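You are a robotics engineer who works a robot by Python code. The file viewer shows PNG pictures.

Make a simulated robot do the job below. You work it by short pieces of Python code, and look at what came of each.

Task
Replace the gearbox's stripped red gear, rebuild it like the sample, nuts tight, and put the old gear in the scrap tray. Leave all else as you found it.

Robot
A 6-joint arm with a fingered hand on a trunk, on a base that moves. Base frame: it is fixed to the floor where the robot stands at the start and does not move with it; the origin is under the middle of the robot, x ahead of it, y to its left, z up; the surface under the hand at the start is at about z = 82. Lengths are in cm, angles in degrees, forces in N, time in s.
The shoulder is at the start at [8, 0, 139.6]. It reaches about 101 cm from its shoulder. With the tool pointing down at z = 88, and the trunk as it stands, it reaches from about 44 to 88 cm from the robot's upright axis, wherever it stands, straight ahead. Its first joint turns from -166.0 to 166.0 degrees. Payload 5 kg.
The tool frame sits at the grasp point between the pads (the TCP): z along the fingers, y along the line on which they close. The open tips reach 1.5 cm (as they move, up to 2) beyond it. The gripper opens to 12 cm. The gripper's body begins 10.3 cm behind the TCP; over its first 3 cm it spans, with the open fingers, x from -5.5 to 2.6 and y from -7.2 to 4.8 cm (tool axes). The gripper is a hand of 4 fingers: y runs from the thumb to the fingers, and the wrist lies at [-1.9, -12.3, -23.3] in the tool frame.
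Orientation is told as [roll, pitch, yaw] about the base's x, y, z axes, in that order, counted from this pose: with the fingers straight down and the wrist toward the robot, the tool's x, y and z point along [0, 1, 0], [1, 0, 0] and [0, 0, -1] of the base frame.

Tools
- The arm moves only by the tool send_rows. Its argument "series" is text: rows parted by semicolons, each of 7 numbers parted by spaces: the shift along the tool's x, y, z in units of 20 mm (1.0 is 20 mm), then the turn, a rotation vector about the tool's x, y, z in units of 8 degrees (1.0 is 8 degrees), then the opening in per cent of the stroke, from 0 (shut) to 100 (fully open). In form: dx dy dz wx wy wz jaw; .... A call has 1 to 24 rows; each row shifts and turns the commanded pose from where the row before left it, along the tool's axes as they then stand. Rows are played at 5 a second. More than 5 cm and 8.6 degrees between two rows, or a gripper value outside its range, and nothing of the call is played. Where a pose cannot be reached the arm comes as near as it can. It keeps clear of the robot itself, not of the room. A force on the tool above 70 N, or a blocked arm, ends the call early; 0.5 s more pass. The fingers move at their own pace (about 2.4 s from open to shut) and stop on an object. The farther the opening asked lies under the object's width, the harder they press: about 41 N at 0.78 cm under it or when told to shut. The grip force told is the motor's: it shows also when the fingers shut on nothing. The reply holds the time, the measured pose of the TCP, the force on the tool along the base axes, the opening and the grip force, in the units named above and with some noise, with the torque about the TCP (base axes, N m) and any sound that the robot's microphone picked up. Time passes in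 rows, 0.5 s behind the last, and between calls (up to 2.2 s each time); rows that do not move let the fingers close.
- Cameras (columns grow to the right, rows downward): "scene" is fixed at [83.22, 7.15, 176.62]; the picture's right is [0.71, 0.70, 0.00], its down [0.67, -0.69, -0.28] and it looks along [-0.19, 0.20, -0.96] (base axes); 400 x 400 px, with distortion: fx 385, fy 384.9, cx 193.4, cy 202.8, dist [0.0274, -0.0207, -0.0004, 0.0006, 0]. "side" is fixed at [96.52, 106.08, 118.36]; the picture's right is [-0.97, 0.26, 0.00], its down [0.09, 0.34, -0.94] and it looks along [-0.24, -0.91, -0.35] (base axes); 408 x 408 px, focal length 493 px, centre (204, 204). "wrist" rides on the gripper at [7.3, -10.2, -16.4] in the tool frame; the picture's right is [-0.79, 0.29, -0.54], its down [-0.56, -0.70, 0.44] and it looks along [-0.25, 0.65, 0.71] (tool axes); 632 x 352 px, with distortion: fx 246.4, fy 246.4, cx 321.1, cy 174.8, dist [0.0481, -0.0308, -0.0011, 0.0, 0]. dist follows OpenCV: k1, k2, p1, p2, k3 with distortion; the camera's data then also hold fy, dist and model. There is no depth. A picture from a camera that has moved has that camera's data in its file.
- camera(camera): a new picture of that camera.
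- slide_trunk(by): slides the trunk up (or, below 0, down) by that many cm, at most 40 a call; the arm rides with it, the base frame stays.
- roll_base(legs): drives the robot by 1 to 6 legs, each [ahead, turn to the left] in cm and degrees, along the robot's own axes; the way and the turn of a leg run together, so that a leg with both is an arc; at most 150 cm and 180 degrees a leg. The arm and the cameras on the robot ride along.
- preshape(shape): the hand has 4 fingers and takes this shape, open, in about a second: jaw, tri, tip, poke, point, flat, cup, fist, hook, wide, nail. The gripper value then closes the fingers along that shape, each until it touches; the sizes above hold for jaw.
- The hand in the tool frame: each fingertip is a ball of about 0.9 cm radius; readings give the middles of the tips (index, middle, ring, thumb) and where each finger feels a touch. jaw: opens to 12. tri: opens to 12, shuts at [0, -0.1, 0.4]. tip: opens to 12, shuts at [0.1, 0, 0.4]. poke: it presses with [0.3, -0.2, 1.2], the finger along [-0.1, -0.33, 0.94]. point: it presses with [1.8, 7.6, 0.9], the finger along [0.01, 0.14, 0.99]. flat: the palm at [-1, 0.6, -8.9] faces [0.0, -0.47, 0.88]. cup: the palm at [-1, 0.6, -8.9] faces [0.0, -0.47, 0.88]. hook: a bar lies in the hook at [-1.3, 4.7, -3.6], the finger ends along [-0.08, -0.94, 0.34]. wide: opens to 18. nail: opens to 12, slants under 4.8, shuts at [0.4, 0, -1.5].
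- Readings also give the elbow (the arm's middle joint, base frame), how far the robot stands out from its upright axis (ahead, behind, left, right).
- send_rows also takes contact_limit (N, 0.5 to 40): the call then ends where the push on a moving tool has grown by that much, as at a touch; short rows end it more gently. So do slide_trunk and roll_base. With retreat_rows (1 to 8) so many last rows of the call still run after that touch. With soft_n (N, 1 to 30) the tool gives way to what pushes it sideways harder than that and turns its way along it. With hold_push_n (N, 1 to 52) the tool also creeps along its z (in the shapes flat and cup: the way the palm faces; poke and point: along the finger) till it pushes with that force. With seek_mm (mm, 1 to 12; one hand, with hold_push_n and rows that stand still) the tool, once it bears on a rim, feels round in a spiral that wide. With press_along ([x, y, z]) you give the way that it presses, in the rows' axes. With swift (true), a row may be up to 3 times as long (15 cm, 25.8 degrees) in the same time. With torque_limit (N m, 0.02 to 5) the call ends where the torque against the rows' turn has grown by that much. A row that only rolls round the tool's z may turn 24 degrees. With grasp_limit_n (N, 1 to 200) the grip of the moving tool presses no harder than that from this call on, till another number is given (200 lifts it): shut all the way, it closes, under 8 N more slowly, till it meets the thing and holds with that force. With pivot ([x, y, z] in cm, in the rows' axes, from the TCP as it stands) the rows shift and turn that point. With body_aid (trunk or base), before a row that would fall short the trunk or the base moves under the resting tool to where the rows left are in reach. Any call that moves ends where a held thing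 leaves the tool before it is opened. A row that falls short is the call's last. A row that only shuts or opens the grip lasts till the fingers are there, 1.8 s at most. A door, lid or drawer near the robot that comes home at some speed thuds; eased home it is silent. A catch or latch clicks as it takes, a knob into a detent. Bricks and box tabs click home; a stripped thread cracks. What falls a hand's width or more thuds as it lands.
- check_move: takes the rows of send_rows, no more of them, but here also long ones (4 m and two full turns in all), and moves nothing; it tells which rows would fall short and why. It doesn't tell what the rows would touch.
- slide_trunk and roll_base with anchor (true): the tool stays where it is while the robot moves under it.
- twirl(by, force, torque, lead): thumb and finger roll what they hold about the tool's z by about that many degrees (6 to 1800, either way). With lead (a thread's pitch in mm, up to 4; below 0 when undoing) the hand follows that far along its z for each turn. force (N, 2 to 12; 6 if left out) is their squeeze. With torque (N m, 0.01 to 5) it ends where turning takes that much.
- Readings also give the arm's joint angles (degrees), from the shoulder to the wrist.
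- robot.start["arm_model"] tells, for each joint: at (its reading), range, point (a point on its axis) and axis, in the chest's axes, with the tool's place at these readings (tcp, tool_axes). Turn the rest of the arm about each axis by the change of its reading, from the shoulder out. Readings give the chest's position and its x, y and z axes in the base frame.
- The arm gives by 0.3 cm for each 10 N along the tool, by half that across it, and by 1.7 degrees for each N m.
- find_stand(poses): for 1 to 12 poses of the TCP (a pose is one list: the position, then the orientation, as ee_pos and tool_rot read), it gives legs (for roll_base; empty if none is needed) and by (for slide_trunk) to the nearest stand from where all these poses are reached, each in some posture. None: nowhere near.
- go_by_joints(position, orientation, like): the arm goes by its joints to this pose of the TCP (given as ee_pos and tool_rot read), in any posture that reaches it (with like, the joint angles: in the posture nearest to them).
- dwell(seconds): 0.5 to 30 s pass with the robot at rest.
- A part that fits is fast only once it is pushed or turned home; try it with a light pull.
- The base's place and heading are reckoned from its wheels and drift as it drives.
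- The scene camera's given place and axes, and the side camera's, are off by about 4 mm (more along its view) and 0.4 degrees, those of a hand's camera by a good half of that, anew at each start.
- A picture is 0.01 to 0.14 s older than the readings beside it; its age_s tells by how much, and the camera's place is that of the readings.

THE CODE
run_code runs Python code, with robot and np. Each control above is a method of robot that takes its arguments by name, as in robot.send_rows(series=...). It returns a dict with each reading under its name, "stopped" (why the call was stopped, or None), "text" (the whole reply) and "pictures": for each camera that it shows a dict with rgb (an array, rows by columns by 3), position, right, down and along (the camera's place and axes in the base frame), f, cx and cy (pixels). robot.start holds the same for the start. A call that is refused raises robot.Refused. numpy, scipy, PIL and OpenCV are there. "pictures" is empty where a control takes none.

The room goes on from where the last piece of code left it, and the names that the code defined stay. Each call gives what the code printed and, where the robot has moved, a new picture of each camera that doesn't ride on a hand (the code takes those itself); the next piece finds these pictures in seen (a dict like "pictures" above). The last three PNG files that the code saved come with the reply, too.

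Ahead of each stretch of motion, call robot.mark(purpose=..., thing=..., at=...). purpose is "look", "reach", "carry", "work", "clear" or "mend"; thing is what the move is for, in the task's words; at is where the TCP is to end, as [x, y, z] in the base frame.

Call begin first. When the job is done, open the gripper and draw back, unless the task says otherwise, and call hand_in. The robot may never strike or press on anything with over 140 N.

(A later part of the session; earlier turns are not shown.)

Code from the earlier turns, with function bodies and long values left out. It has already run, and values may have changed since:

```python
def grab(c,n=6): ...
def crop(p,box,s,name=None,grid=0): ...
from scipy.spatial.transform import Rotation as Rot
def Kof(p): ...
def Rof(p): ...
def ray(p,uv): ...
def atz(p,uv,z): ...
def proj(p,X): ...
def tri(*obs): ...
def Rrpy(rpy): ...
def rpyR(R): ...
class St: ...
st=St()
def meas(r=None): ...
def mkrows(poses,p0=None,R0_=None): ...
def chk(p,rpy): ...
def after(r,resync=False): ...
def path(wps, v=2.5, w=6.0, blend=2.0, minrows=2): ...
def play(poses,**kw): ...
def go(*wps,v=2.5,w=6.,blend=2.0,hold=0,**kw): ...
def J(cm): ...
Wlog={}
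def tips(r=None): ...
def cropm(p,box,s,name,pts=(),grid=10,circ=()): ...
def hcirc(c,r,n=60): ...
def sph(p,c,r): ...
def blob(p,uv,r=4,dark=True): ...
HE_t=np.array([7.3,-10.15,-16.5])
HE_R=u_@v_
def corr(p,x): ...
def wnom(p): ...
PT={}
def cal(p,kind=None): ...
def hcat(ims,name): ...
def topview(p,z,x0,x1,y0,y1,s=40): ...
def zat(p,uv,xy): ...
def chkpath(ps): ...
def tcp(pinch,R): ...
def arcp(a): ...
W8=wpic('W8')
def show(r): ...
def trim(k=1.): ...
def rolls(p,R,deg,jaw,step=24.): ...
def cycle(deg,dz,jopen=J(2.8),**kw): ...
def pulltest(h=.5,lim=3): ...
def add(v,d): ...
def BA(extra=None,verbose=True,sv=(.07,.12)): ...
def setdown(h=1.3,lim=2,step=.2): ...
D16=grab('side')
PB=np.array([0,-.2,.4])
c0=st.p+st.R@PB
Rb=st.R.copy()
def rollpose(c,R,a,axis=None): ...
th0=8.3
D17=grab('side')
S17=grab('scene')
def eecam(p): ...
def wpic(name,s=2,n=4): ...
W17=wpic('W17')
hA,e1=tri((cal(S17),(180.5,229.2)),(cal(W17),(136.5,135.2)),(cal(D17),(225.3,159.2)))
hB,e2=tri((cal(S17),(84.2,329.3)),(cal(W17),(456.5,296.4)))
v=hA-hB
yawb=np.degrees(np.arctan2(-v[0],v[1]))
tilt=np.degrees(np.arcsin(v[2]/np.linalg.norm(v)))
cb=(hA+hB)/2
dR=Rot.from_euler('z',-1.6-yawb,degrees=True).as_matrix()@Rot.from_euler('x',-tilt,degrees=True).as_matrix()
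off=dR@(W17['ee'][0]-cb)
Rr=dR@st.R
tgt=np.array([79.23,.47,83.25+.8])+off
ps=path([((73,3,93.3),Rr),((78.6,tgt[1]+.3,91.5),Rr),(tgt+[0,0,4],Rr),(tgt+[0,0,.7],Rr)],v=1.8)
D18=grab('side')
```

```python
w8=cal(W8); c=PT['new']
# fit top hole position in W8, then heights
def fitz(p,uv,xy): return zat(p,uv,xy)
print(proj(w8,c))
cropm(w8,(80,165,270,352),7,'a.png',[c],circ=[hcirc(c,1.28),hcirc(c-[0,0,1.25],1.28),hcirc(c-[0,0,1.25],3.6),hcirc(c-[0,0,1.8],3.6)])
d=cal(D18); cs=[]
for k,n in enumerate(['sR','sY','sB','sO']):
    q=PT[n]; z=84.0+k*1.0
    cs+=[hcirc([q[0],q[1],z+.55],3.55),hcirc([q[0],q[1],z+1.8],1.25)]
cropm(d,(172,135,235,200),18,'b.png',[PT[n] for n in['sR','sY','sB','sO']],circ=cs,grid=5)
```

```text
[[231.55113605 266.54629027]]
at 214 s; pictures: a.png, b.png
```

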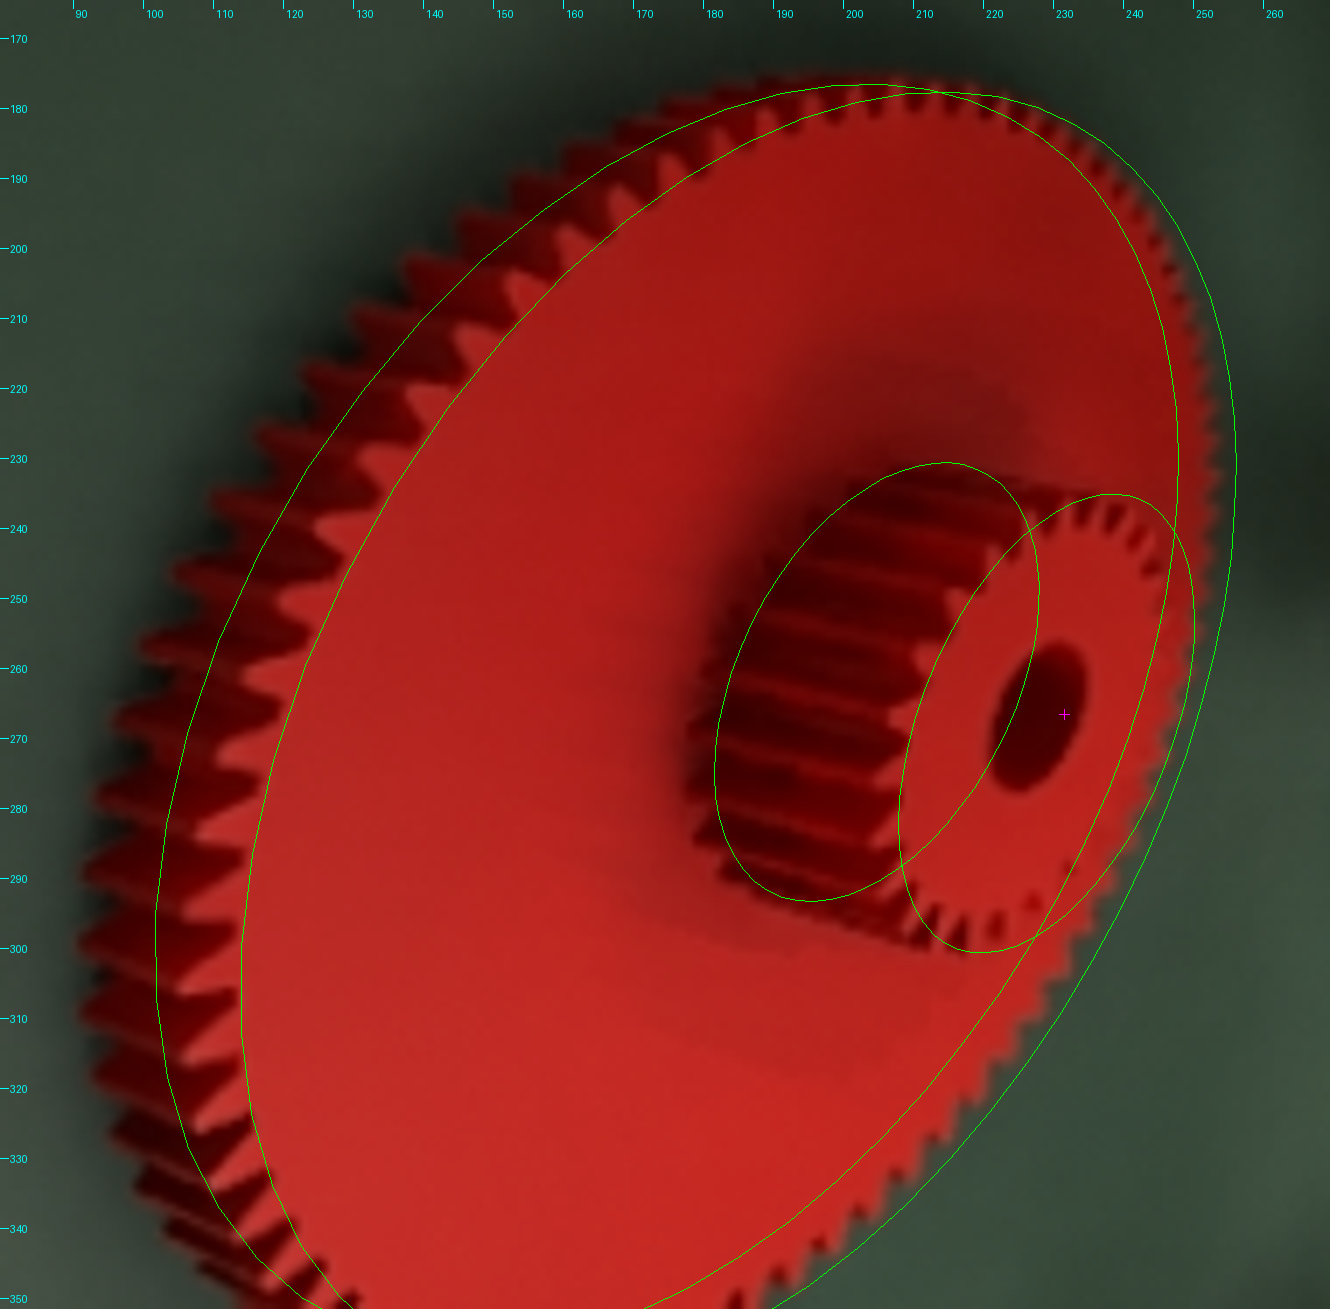

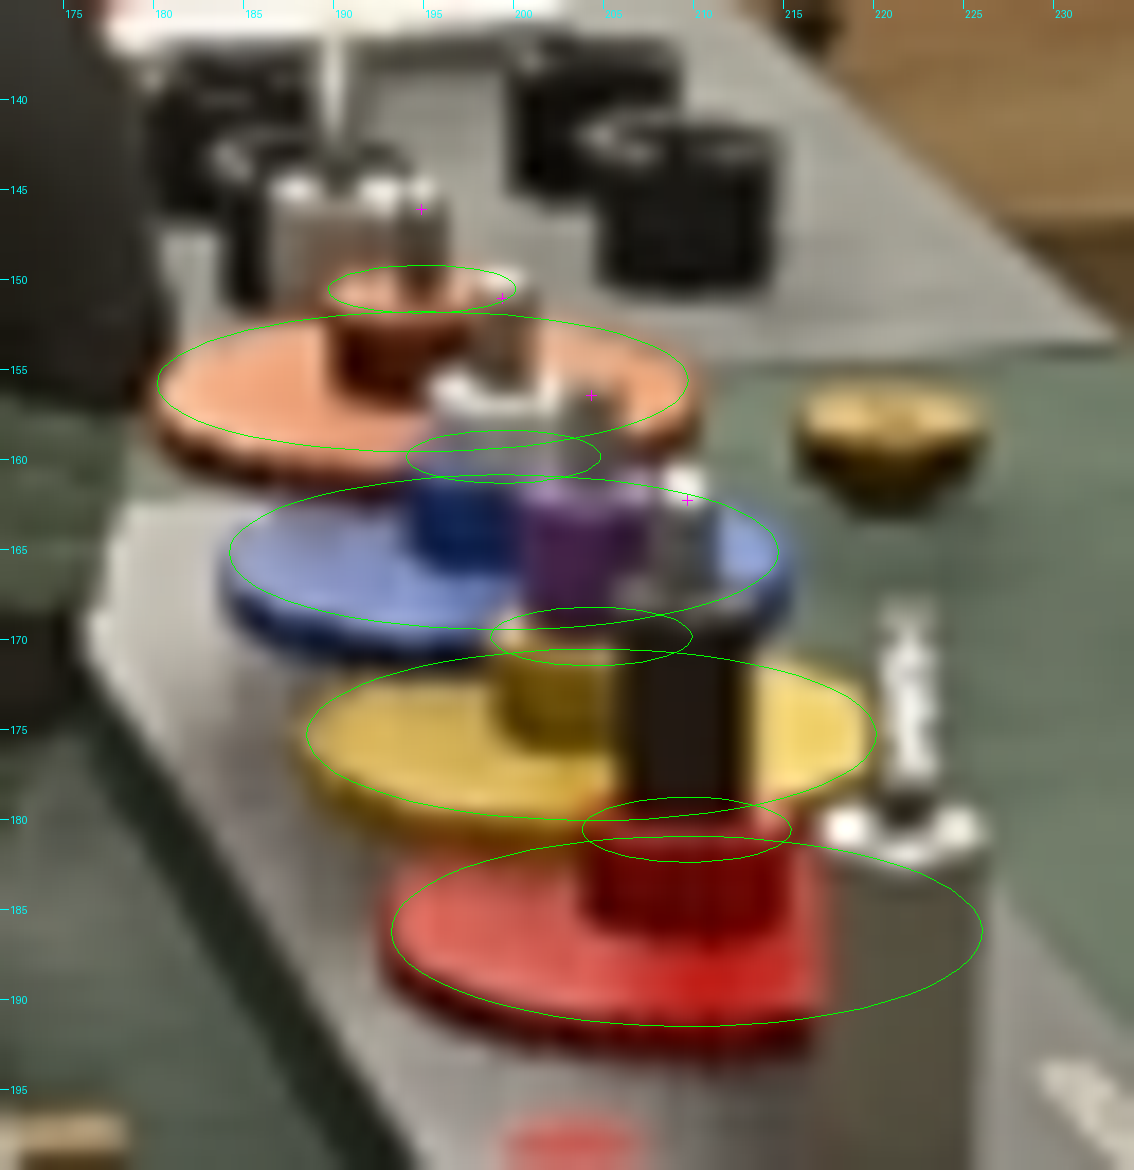

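```python
p,R=st.p.copy(),st.R.copy()
robot.mark(purpose='clear',thing='bridge',at=[79.5,.6,90])
play([(p-[0,0,.1],R,0),(p-[0,0,.1],R,J(3.4))],grasp_limit_n=10)
gO=PT['sO'].copy(); RG=Rrpy((0,-3,-1.3))
robot.mark(purpose='reach',thing='orange gear',at=[gO[0],gO[1],89.1])
go((p+[.3,0,5],R),((77,-1,94.5),RG),((gO[0],gO[1],94.5),RG),((gO[0],gO[1],90.0),RG,J(3.2)),v=2.5,blend=1.8)
W19=wpic('W19'); D19=grab('side'); T=tips(); e=W19['ee'][0]
hcat([cropm(cal(D19),(170,120,225,175),11,'a.png',[T[0],T[1],T[3]]),cropm(cal(W19),(260,170,370,290),6,'a.png',[(gO[0],gO[1],89.95)],circ=[hcirc([gO[0],gO[1],88.65],1.25),hcirc([gO[0],gO[1],87.45],3.6)])],'a.png')
print(e,st.last['fingertips'])
```

```text
time_s 215.9 | ee_pos [79.6, 0.52, 83.86] | tool_rot [6.2, 0.2, -4.2] | contact_force [-0.2, 0.3, 0.8] | torque [-0.03, 0.01, 0.02] | grip_width 3.45 | finger_force 0.0 | res [ 0.13 -0.12 -0.03] | STOP: None
time_s 218.7 | ee_pos [69.02, -5.31, 89.88] | tool_rot [0.3, -2.9, -1.7] | contact_force [-0.2, -0.2, -0.3] | torque [-0.02, 0.01, 0.0] | grip_width 3.29 | finger_force 0.0 | res [-0.01  0.06 -0.12] | STOP: None
[69.02105504 -5.3723519  89.87491061] [[1.27, 2.6, 0.52], [-1.02, 2.52, 0.4], [-3.27, -0.9, -6.54], [0.01, -2.71, 0.4]]
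at 219 s; pictures: scene, side, w.png, a.png
```

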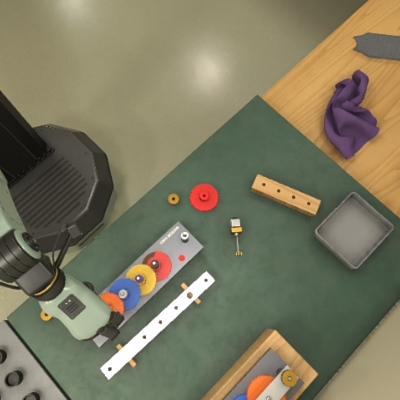

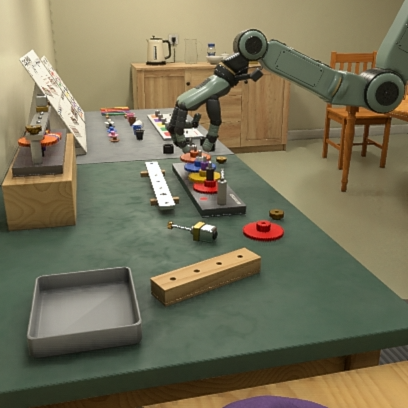

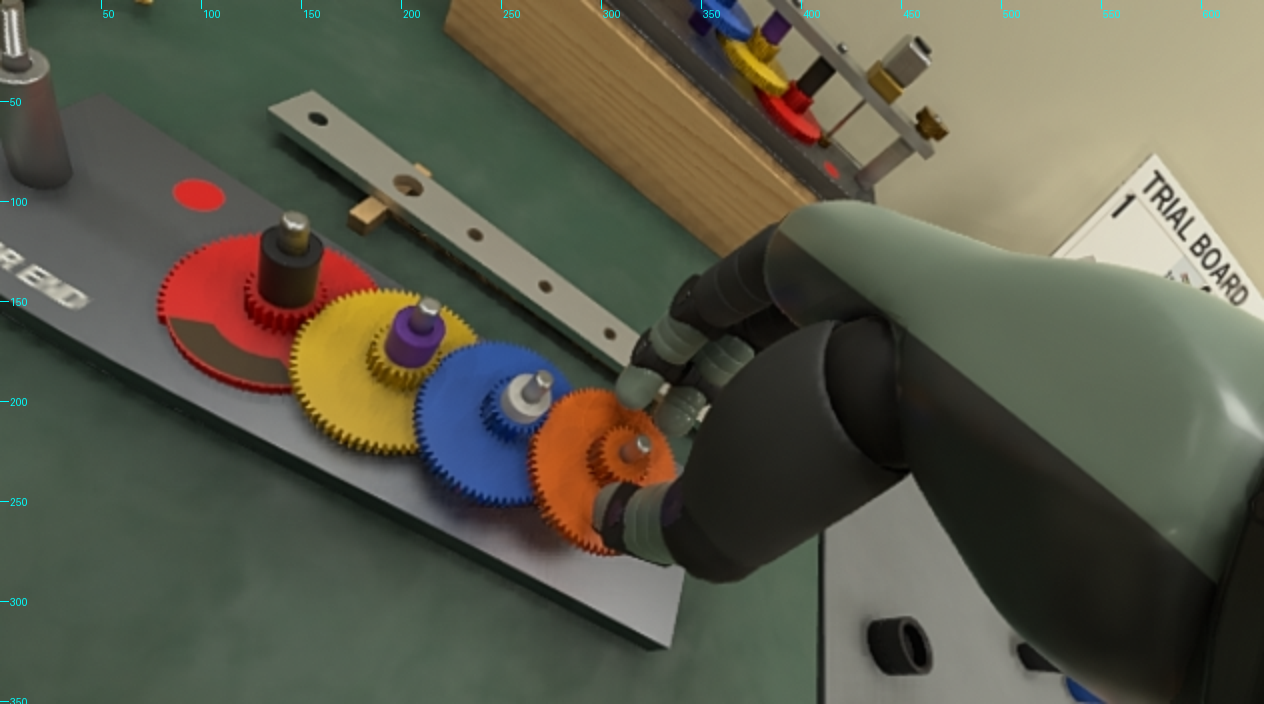

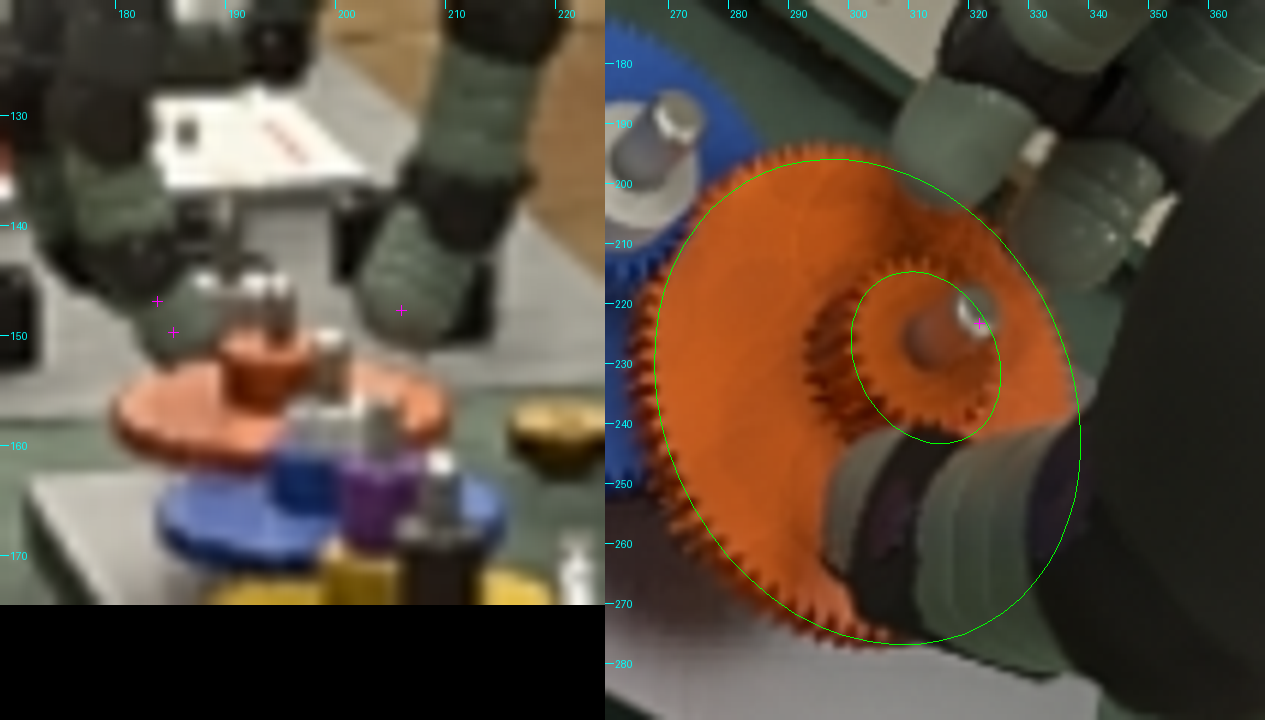

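```python
crop(W19,(120,90,340,250),6,'a.png',10)
S19=grab('scene'); crop(S19,(105,220,205,310),11,'b.png',10)
```

```text
at 219 s; pictures: a.png, b.png
```

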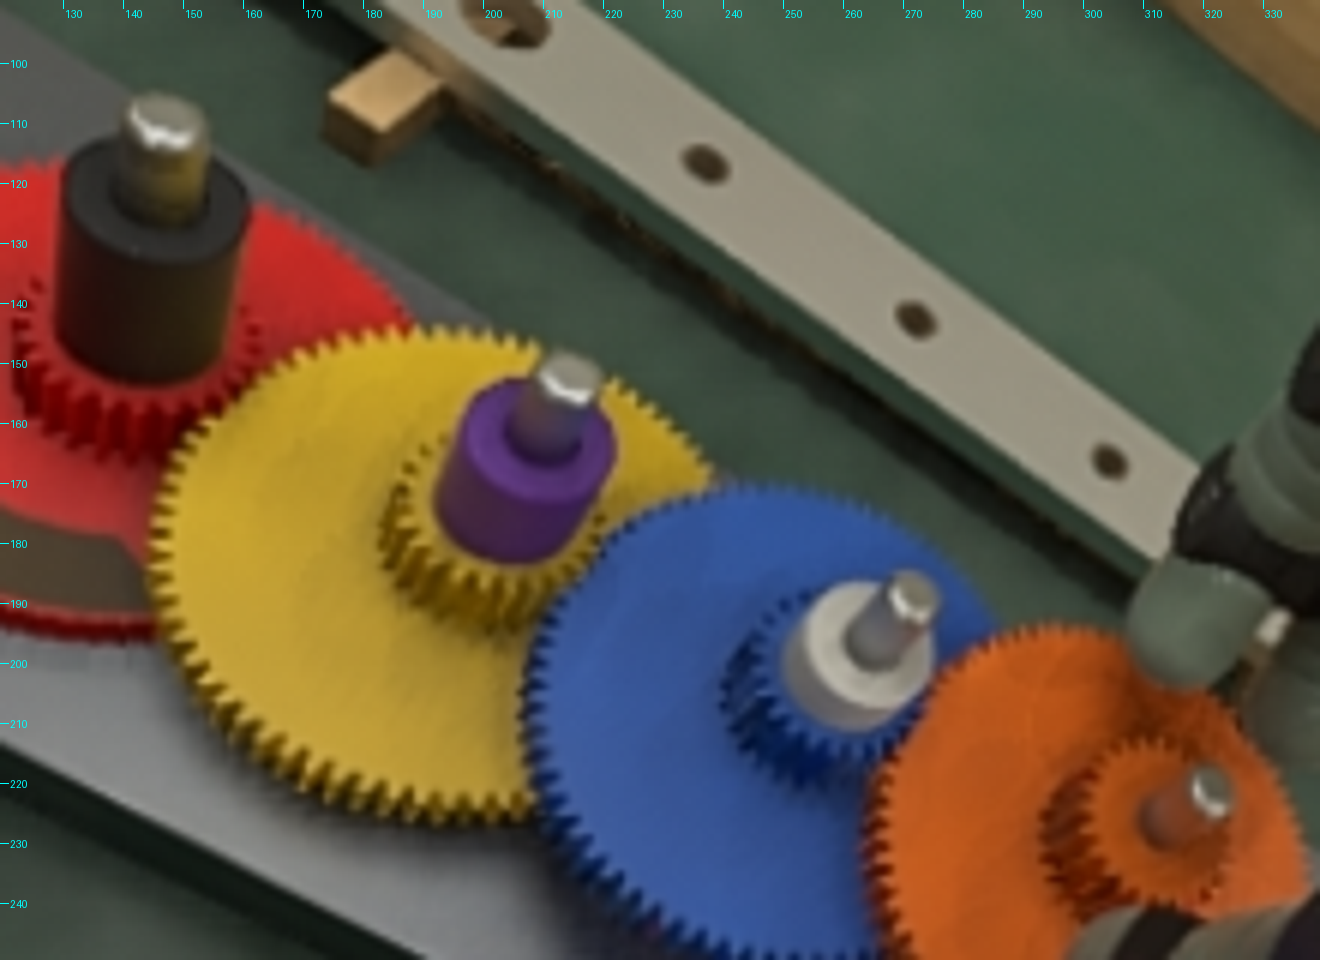

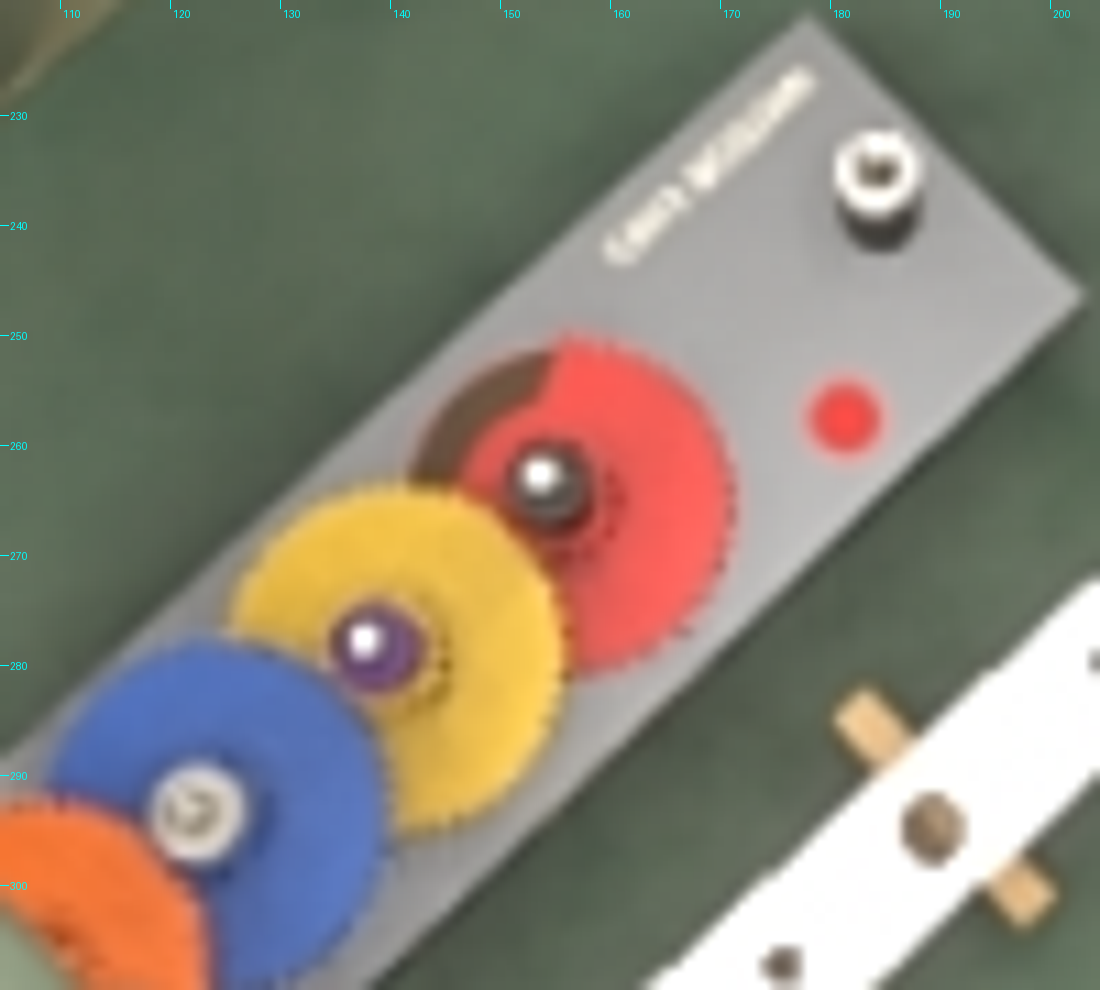

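```python
w=cal(W19)
for n,uv in [('sR',(146.8,109.3)),('sY',(214.4,152)),('sB',(271.5,188.5)),('sO',(321.5,220.6))]:
    print(n,PT[n].round(2),atz(w,uv,89.95).round(2),atz(w,uv,90.1).round(2))
print('dot',atz(w,(99.3,97),84.0).round(2),PT['dot'].round(2))
p=st.p+[.06,.03,0]; R=st.R.copy()
r=play([(p-[0,0,z],R,J(2.9)) for z in (.3,.55,.75,.95,1.15,1.35)],contact_limit=2)
p=st.p.copy()
r=play([(p,R,0)]*3,grasp_limit_n=8)
print(r['fingertips'])
W20=wpic('W20'); D20=grab('side'); T=tips()
hcat([cropm(cal(D20),(170,120,225,175),11,'a.png',[T[0],T[1],T[3]]),crop(W20,(260,170,370,290),6,None,10)],'a.png')
```

```text
sR [69.37  9.02 89.88] [69.56  9.25 89.95] [69.45  9.18 90.1 ]
sY [69.26  4.22 89.88] [69.48  4.4  89.95] [69.37  4.38 90.1 ]
sB [69.15 -0.57 89.89] [69.36 -0.41 89.95] [69.26 -0.39 90.1 ]
sO [69.03 -5.37 89.89] [69.25 -5.27 89.95] [69.14 -5.19 90.1 ]
dot [72.46 14.86 84.  ] [72.29 14.7  84.01]
time_s 220.4 | ee_pos [69.24, -5.44, 88.93] | tool_rot [0.3, -2.9, -1.7] | contact_force [-0.2, -0.3, 1.1] | torque [-0.01, 0.0, 0.03] | grip_width 2.69 | finger_force 0.0 | touch [None, None, None, [0.5, -2.93, 1.51]] | res [0. 0. 0.] | STOP: stopped in row 6: the force on the tool changed by as much as was asked; the commanded pose now lies on the row's line, as far along as the tool got
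time_s 221.5 | ee_pos [69.0, -5.46, 88.99] | tool_rot [0.0, -3.2, -1.1] | contact_force [-1.2, 0.9, 1.3] | mean force [-1.09, 0.03, 2.12] | torque [-0.02, 0.03, -0.04] | grip_width 1.46 | finger_force 7.7 | touch [[0.66, 1.07, 0.6], [-0.58, 0.76, 0.39], None, [0.18, -1.55, 0.85]] | res [-0.24 -0.02  0.06] | STOP: None
[[1.08, 1.68, 0.53], [-1.05, 1.43, 0.45], [-3.23, -0.78, -6.54], [0.02, -1.89, 0.44]]
at 222 s; pictures: scene, side, w.png, a.png
```

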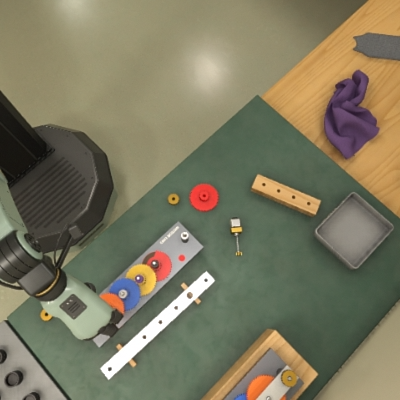

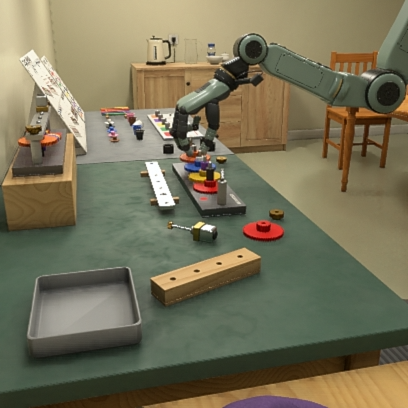

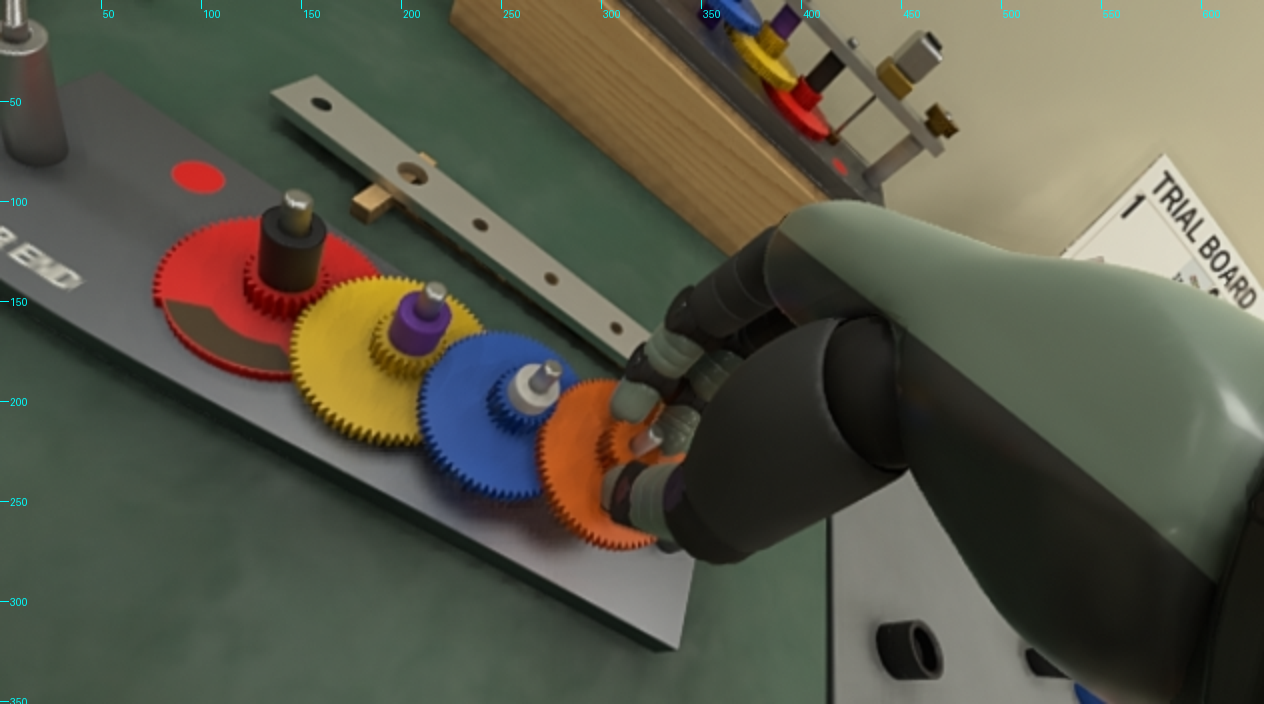

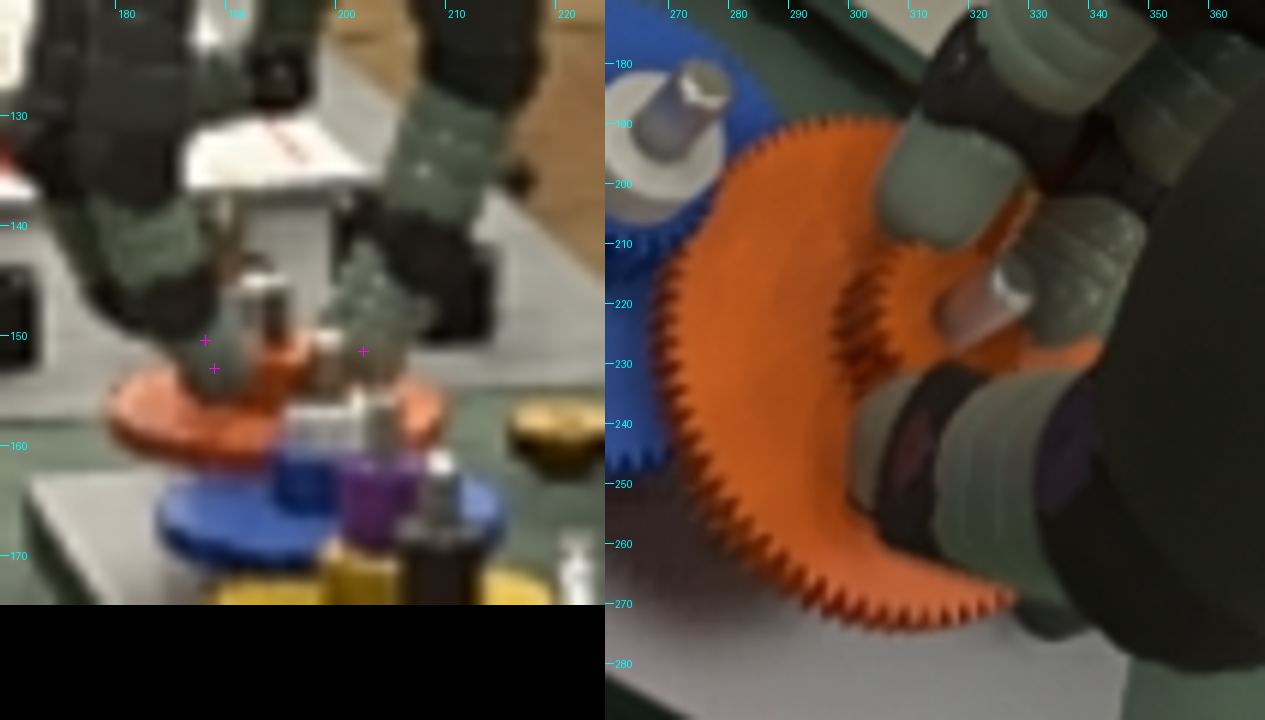

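```python
GR={}; GR['O']=(st.p.copy(),st.R.copy(),meas()[0])
robot.mark(purpose='carry',thing='orange gear',at=[59.3,-8,84.3])
p,R=st.p.copy(),st.R.copy()
r=play([(p+[0,0,z],R,0) for z in (.2,.5,.9,1.4,1.9,2.4,2.9,3.4,3.9,4.3)],contact_limit=8)
print(r['fingertips'])
W21=wpic('W21'); D21=grab('side')
hcat([crop(D21,(170,110,225,175),11,None,10),crop(W21,(260,170,370,290),6,None,10)],'a.png')
```

```text
time_s 224.1 | ee_pos [69.07, -5.43, 93.29] | tool_rot [0.0, -3.3, -1.1] | contact_force [-0.3, 0.3, -0.4] | torque [0.0, 0.01, -0.03] | grip_width 1.55 | finger_force 7.9 | touch [[0.7, 1.08, 0.45], [-0.74, 0.76, 0.37], None, [-0.06, -1.12, 0.42]] | res [-0.17  0.01  0.06] | STOP: None
[[1.08, 1.68, 0.53], [-1.07, 1.37, 0.41], [-3.28, -0.5, -7.77], [0.05, -1.8, 0.28]]
at 224 s; pictures: scene, side, w.png, a.png
```

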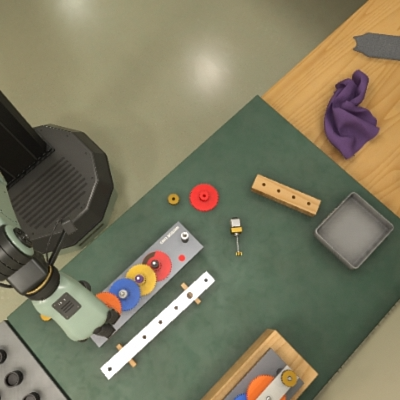

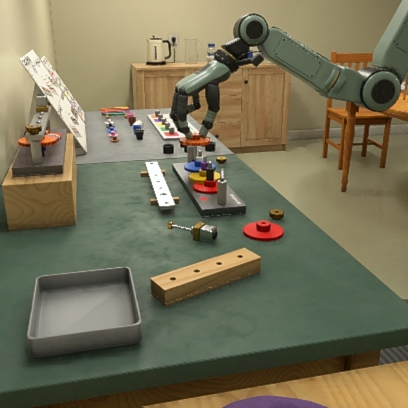

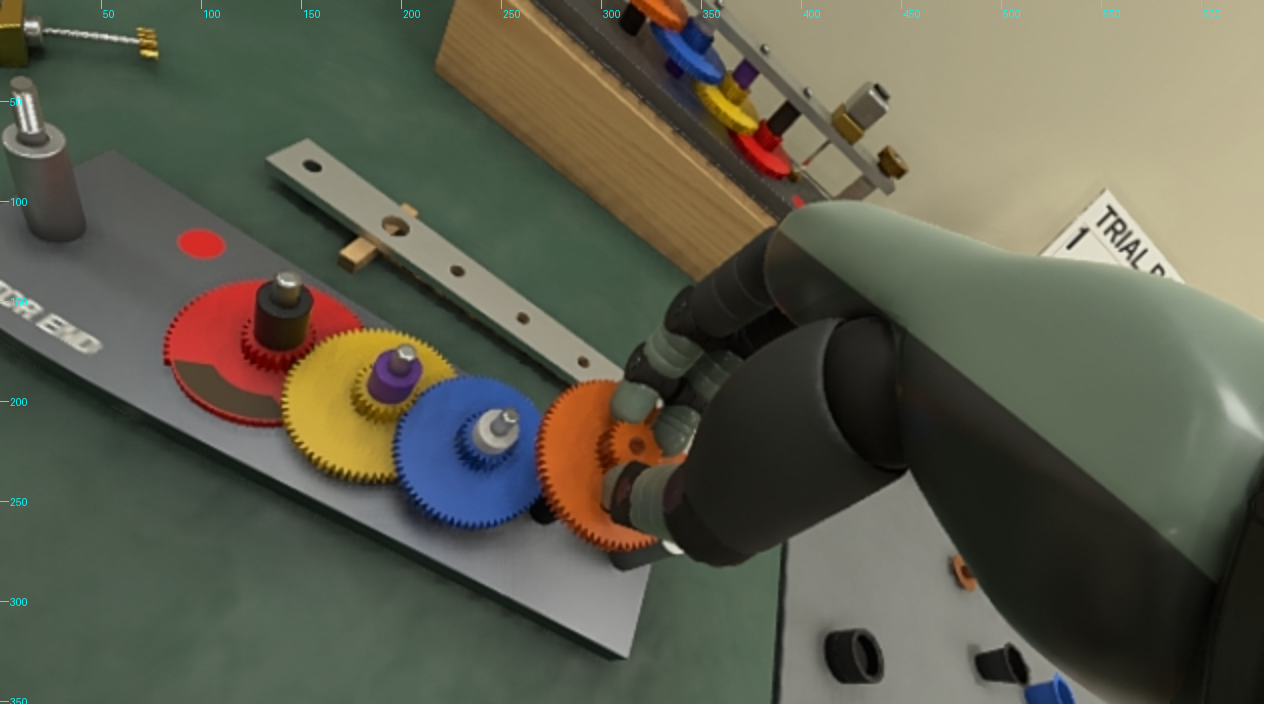

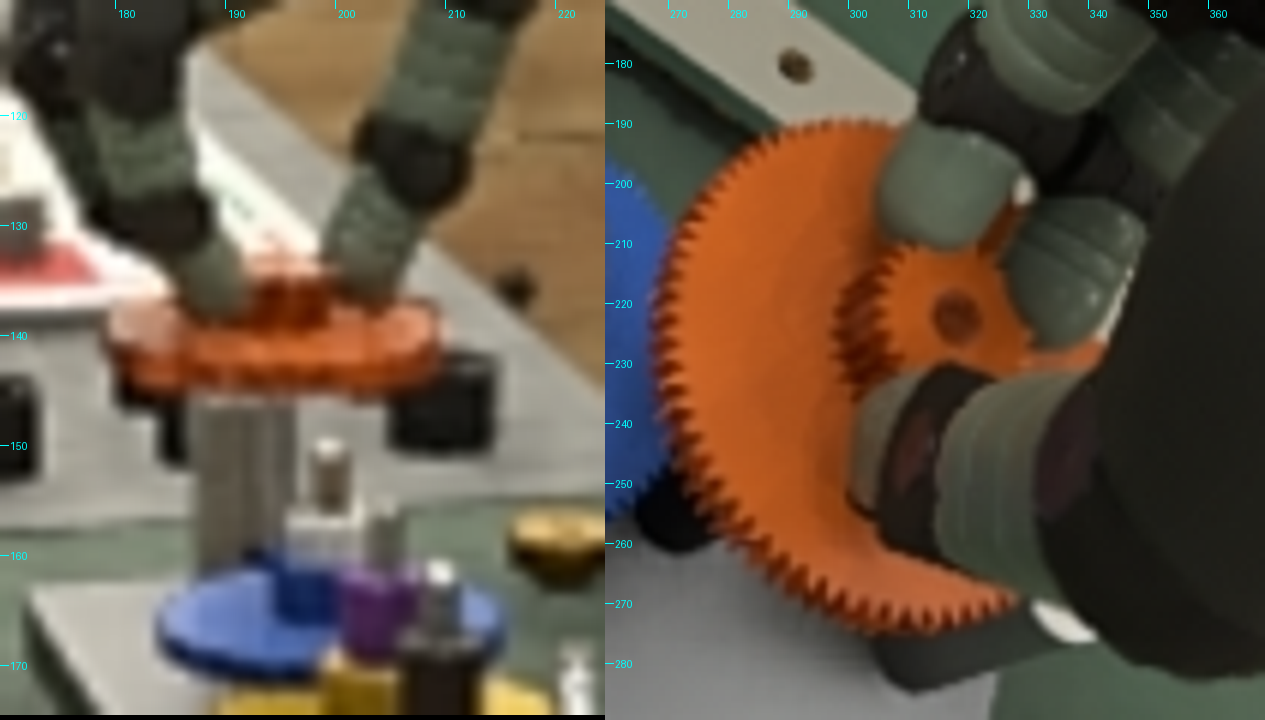

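```python
PARK={}; REF={'O':W21}
def park(name,xy,thing,zmat=84.15,v=2.2):
    p,R=st.p.copy(),st.R.copy(); x,y=xy
    robot.mark(purpose='carry',thing=thing,at=[x,y,zmat])
    go(((62.5,p[1]+(y-p[1])*.7,p[2]+.2),R),((x+.2,y,p[2]-3.5),R),((x,y,zmat+.6),R),v=v,blend=2.5)
    r=setdown(1.2,2.5,.2); PARK[name]=(st.p.copy(),R,meas()[0]); return r
def release_to(xy,z,thing_left,thing,R2=None,ztop=93.5,jaw=2.9):
    p,R=st.p.copy(),st.R.copy(); R2=R if R2 is None else R2
    robot.mark(purpose='clear',thing=thing_left,at=list((p+[0,0,5]).round(1)))
    play([(p-[0,0,.03],R,J(2.9))])
    robot.mark(purpose='reach',thing=thing,at=[xy[0],xy[1],z-.8])
    zt=max(ztop,z+2)
    return go(((p[0],p[1],zt),R),((xy[0],xy[1],zt),R2),((xy[0],xy[1],z),R2,J(jaw)),v=2.5,blend=2.0)
park('O',(59.3,-9.5),'orange gear')
gB=PT['sB']+[.08,.05,0]
release_to(gB,88.8,'orange gear','blue gear')
W22=wpic('W22'); e=W22['ee'][0]; print(e)
cropm(cal(W22),(260,170,370,290),7,'a.png',[(gB[0],gB[1],90.1)],circ=[hcirc([gB[0],gB[1],87.8],1.25),hcirc([gB[0],gB[1],86.6],3.6)])
```

```text
time_s 226.6 | ee_pos [59.19, -9.5, 84.74] | tool_rot [0.0, -3.2, -1.1] | contact_force [0.4, -1.1, -1.3] | torque [0.02, -0.01, -0.03] | grip_width 1.41 | finger_force 7.6 | touch [[0.65, 1.11, 0.38], [-0.79, 0.87, 0.43], None, [0.07, -1.03, 0.39]] | res [-0.11  0.   -0.01] | STOP: None
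time_s 227.8 | ee_pos [59.13, -9.51, 84.21] | tool_rot [0.0, -3.2, -1.1] | contact_force [-0.6, -0.6, 0.7] | torque [-0.01, 0.03, -0.02] | grip_width 1.43 | finger_force 7.8 | touch [[0.7, 1.06, 0.51], [-0.77, 0.88, 0.39], None, [0.06, -1.16, 0.56]] | res [0. 0. 0.] | STOP: stopped in row 4: the force on the tool changed by as much as was asked; the commanded pose now lies on the row's line, as far along as the tool got
time_s 229.5 | ee_pos [59.13, -9.51, 84.21] | tool_rot [0.0, -3.2, -1.1] | contact_force [0.1, 0.2, 1.8] | torque [0.03, 0.12, -0.01] | grip_width 3.02 | finger_force 0.1 | touch [None, None, None, [0.45, -3.07, 1.53]] | res [0.   0.   0.03] | STOP: None
time_s 232.5 | ee_pos [69.42, -0.57, 88.94] | tool_rot [0.0, -3.3, -0.9] | contact_force [0.2, 0.9, 0.2] | torque [-0.02, 0.0, 0.01] | grip_width 2.97 | finger_force 0.0 | res [ 0.19 -0.05  0.14] | STOP: None
[69.44519525 -0.61110394 88.96006383]
at 232 s; pictures: scene, side, w.png, a.png
```

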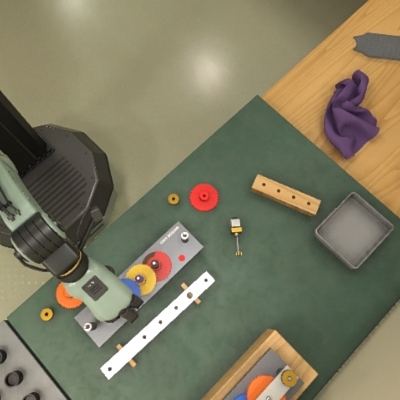

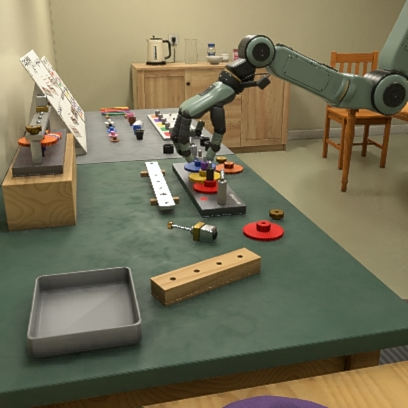

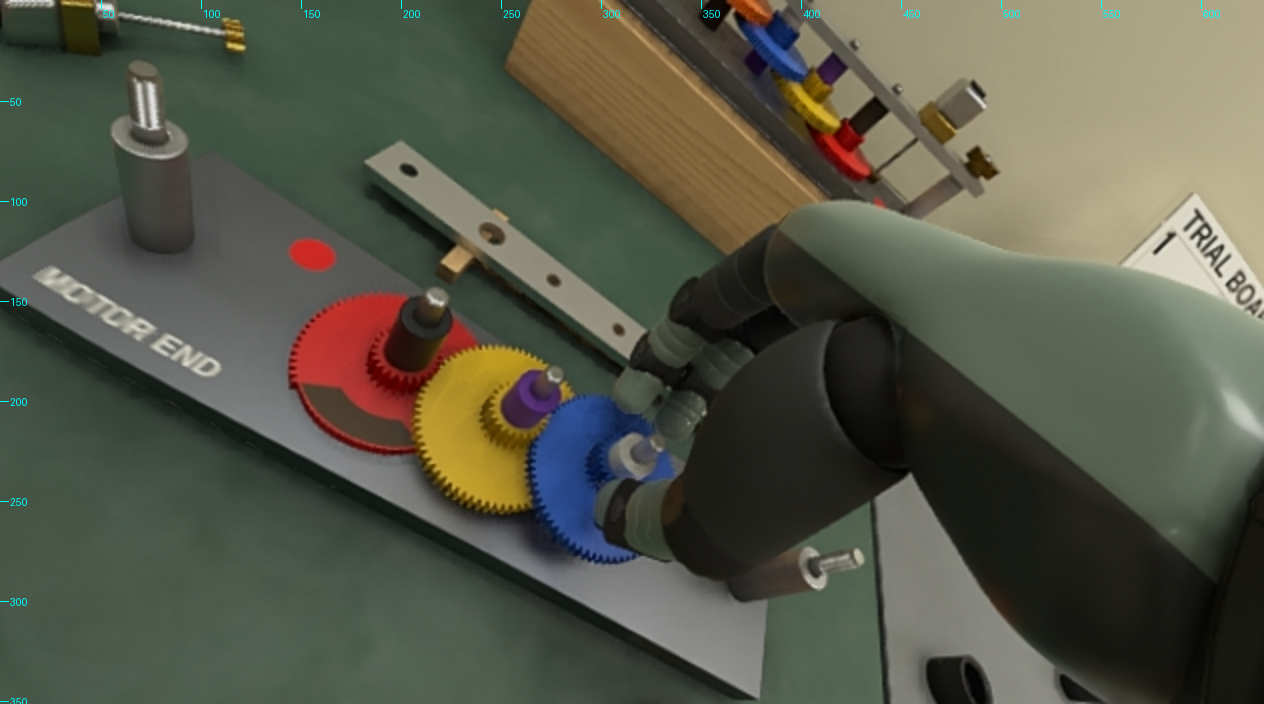

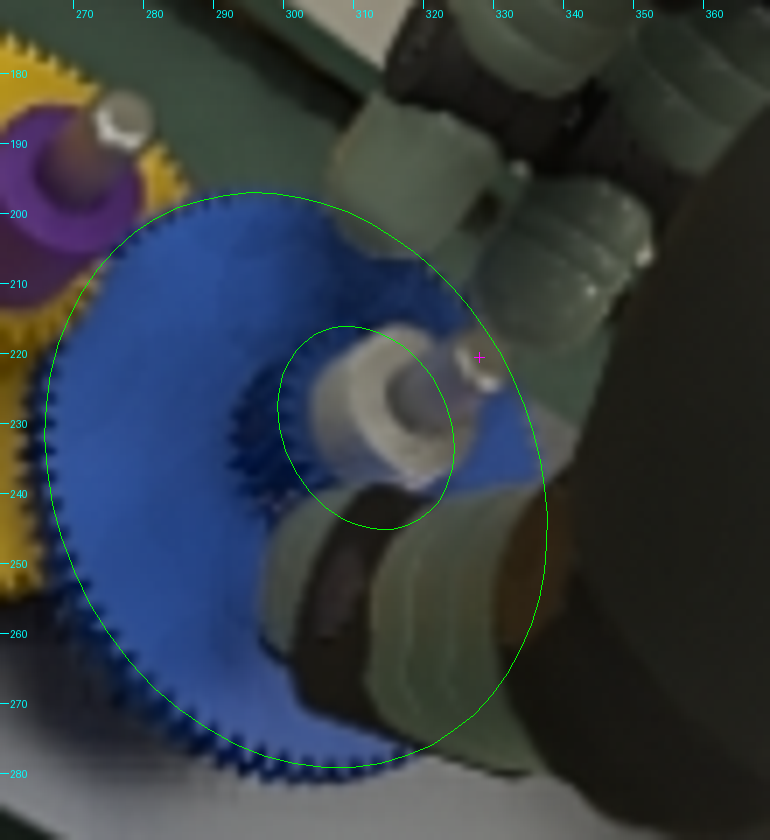

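```python
def grip_gear(name,dxy,h=1.4,force=8):
    p=st.p+[dxy[0],dxy[1],0]; R=st.R.copy()
    r=play([(p-[0,0,z],R,J(2.7)) for z in np.r_[.3,np.arange(.55,h+.01,.2)]],contact_limit=2)
    if r['stopped']: st.p=np.r_[p[:2],st.p[2]+.03]; st.R=R
    p=st.p.copy(); r=play([(p,R,0)]*3,grasp_limit_n=force); GR[name]=(p,R,meas()[0]); print(r['fingertips']); return r
def draw_off(h):
    p,R=st.p.copy(),st.R.copy(); zs=np.r_[.2,.5,np.arange(.9,h-.3,.5),h-.1,h]
    return play([(p+[0,0,z],R,0) for z in zs],contact_limit=8)
r=grip_gear('B',(-.2,.03))
Wg=wpic('Wg')
robot.mark(purpose='carry',thing='blue gear with its spacer',at=[59.3,-1.3,84.2])
r=draw_off(5.0)
W23=wpic('W23'); D23=grab('side'); REF['B']=W23
hcat([crop(D23,(175,115,230,180),9,None,10),crop(Wg,(290,190,350,260),7,None,10),crop(W23,(290,190,350,260),7,None,10)],'a.png')
```

```text
time_s 233.9 | ee_pos [69.07, -0.59, 88.11] | tool_rot [0.0, -3.2, -1.0] | contact_force [-0.4, 0.5, 0.8] | torque [-0.04, 0.0, -0.03] | grip_width 2.8 | finger_force 0.0 | touch [None, None, None, [0.48, -2.69, 1.49]] | res [0. 0. 0.] | STOP: stopped in row 5: the force on the tool changed by as much as was asked; the commanded pose now lies on the row's line, as far along as the tool got
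time_s 235.0 | ee_pos [68.97, -0.63, 88.2] | tool_rot [0.0, -3.3, -1.0] | contact_force [0.7, 0.1, 1.2] | mean force [0.45, -0.05, 1.21] | torque [-0.01, 0.01, 0.03] | grip_width 1.29 | finger_force 6.6 | touch [[0.71, 0.76, 0.56], [-0.7, 0.74, 0.52], None, [0.09, -1.53, 0.59]] | res [-0.06 -0.14  0.06] | STOP: None
[[1.17, 1.32, 0.49], [-1.21, 1.33, 0.5], [-3.33, -0.8, -6.57], [0.06, -2.11, 0.35]]
time_s 238.0 | ee_pos [69.17, -0.74, 93.17] | tool_rot [0.0, -3.3, -1.0] | contact_force [0.5, 0.4, 0.1] | torque [-0.01, -0.01, -0.02] | grip_width 1.29 | finger_force 5.6 | touch [[0.8, 0.77, 0.53], [-0.72, 0.73, 0.38], None, [0.06, -1.23, 0.38]] | res [ 0.14 -0.25  0.03] | STOP: None
at 238 s; pictures: scene, side, w.png, a.png
```

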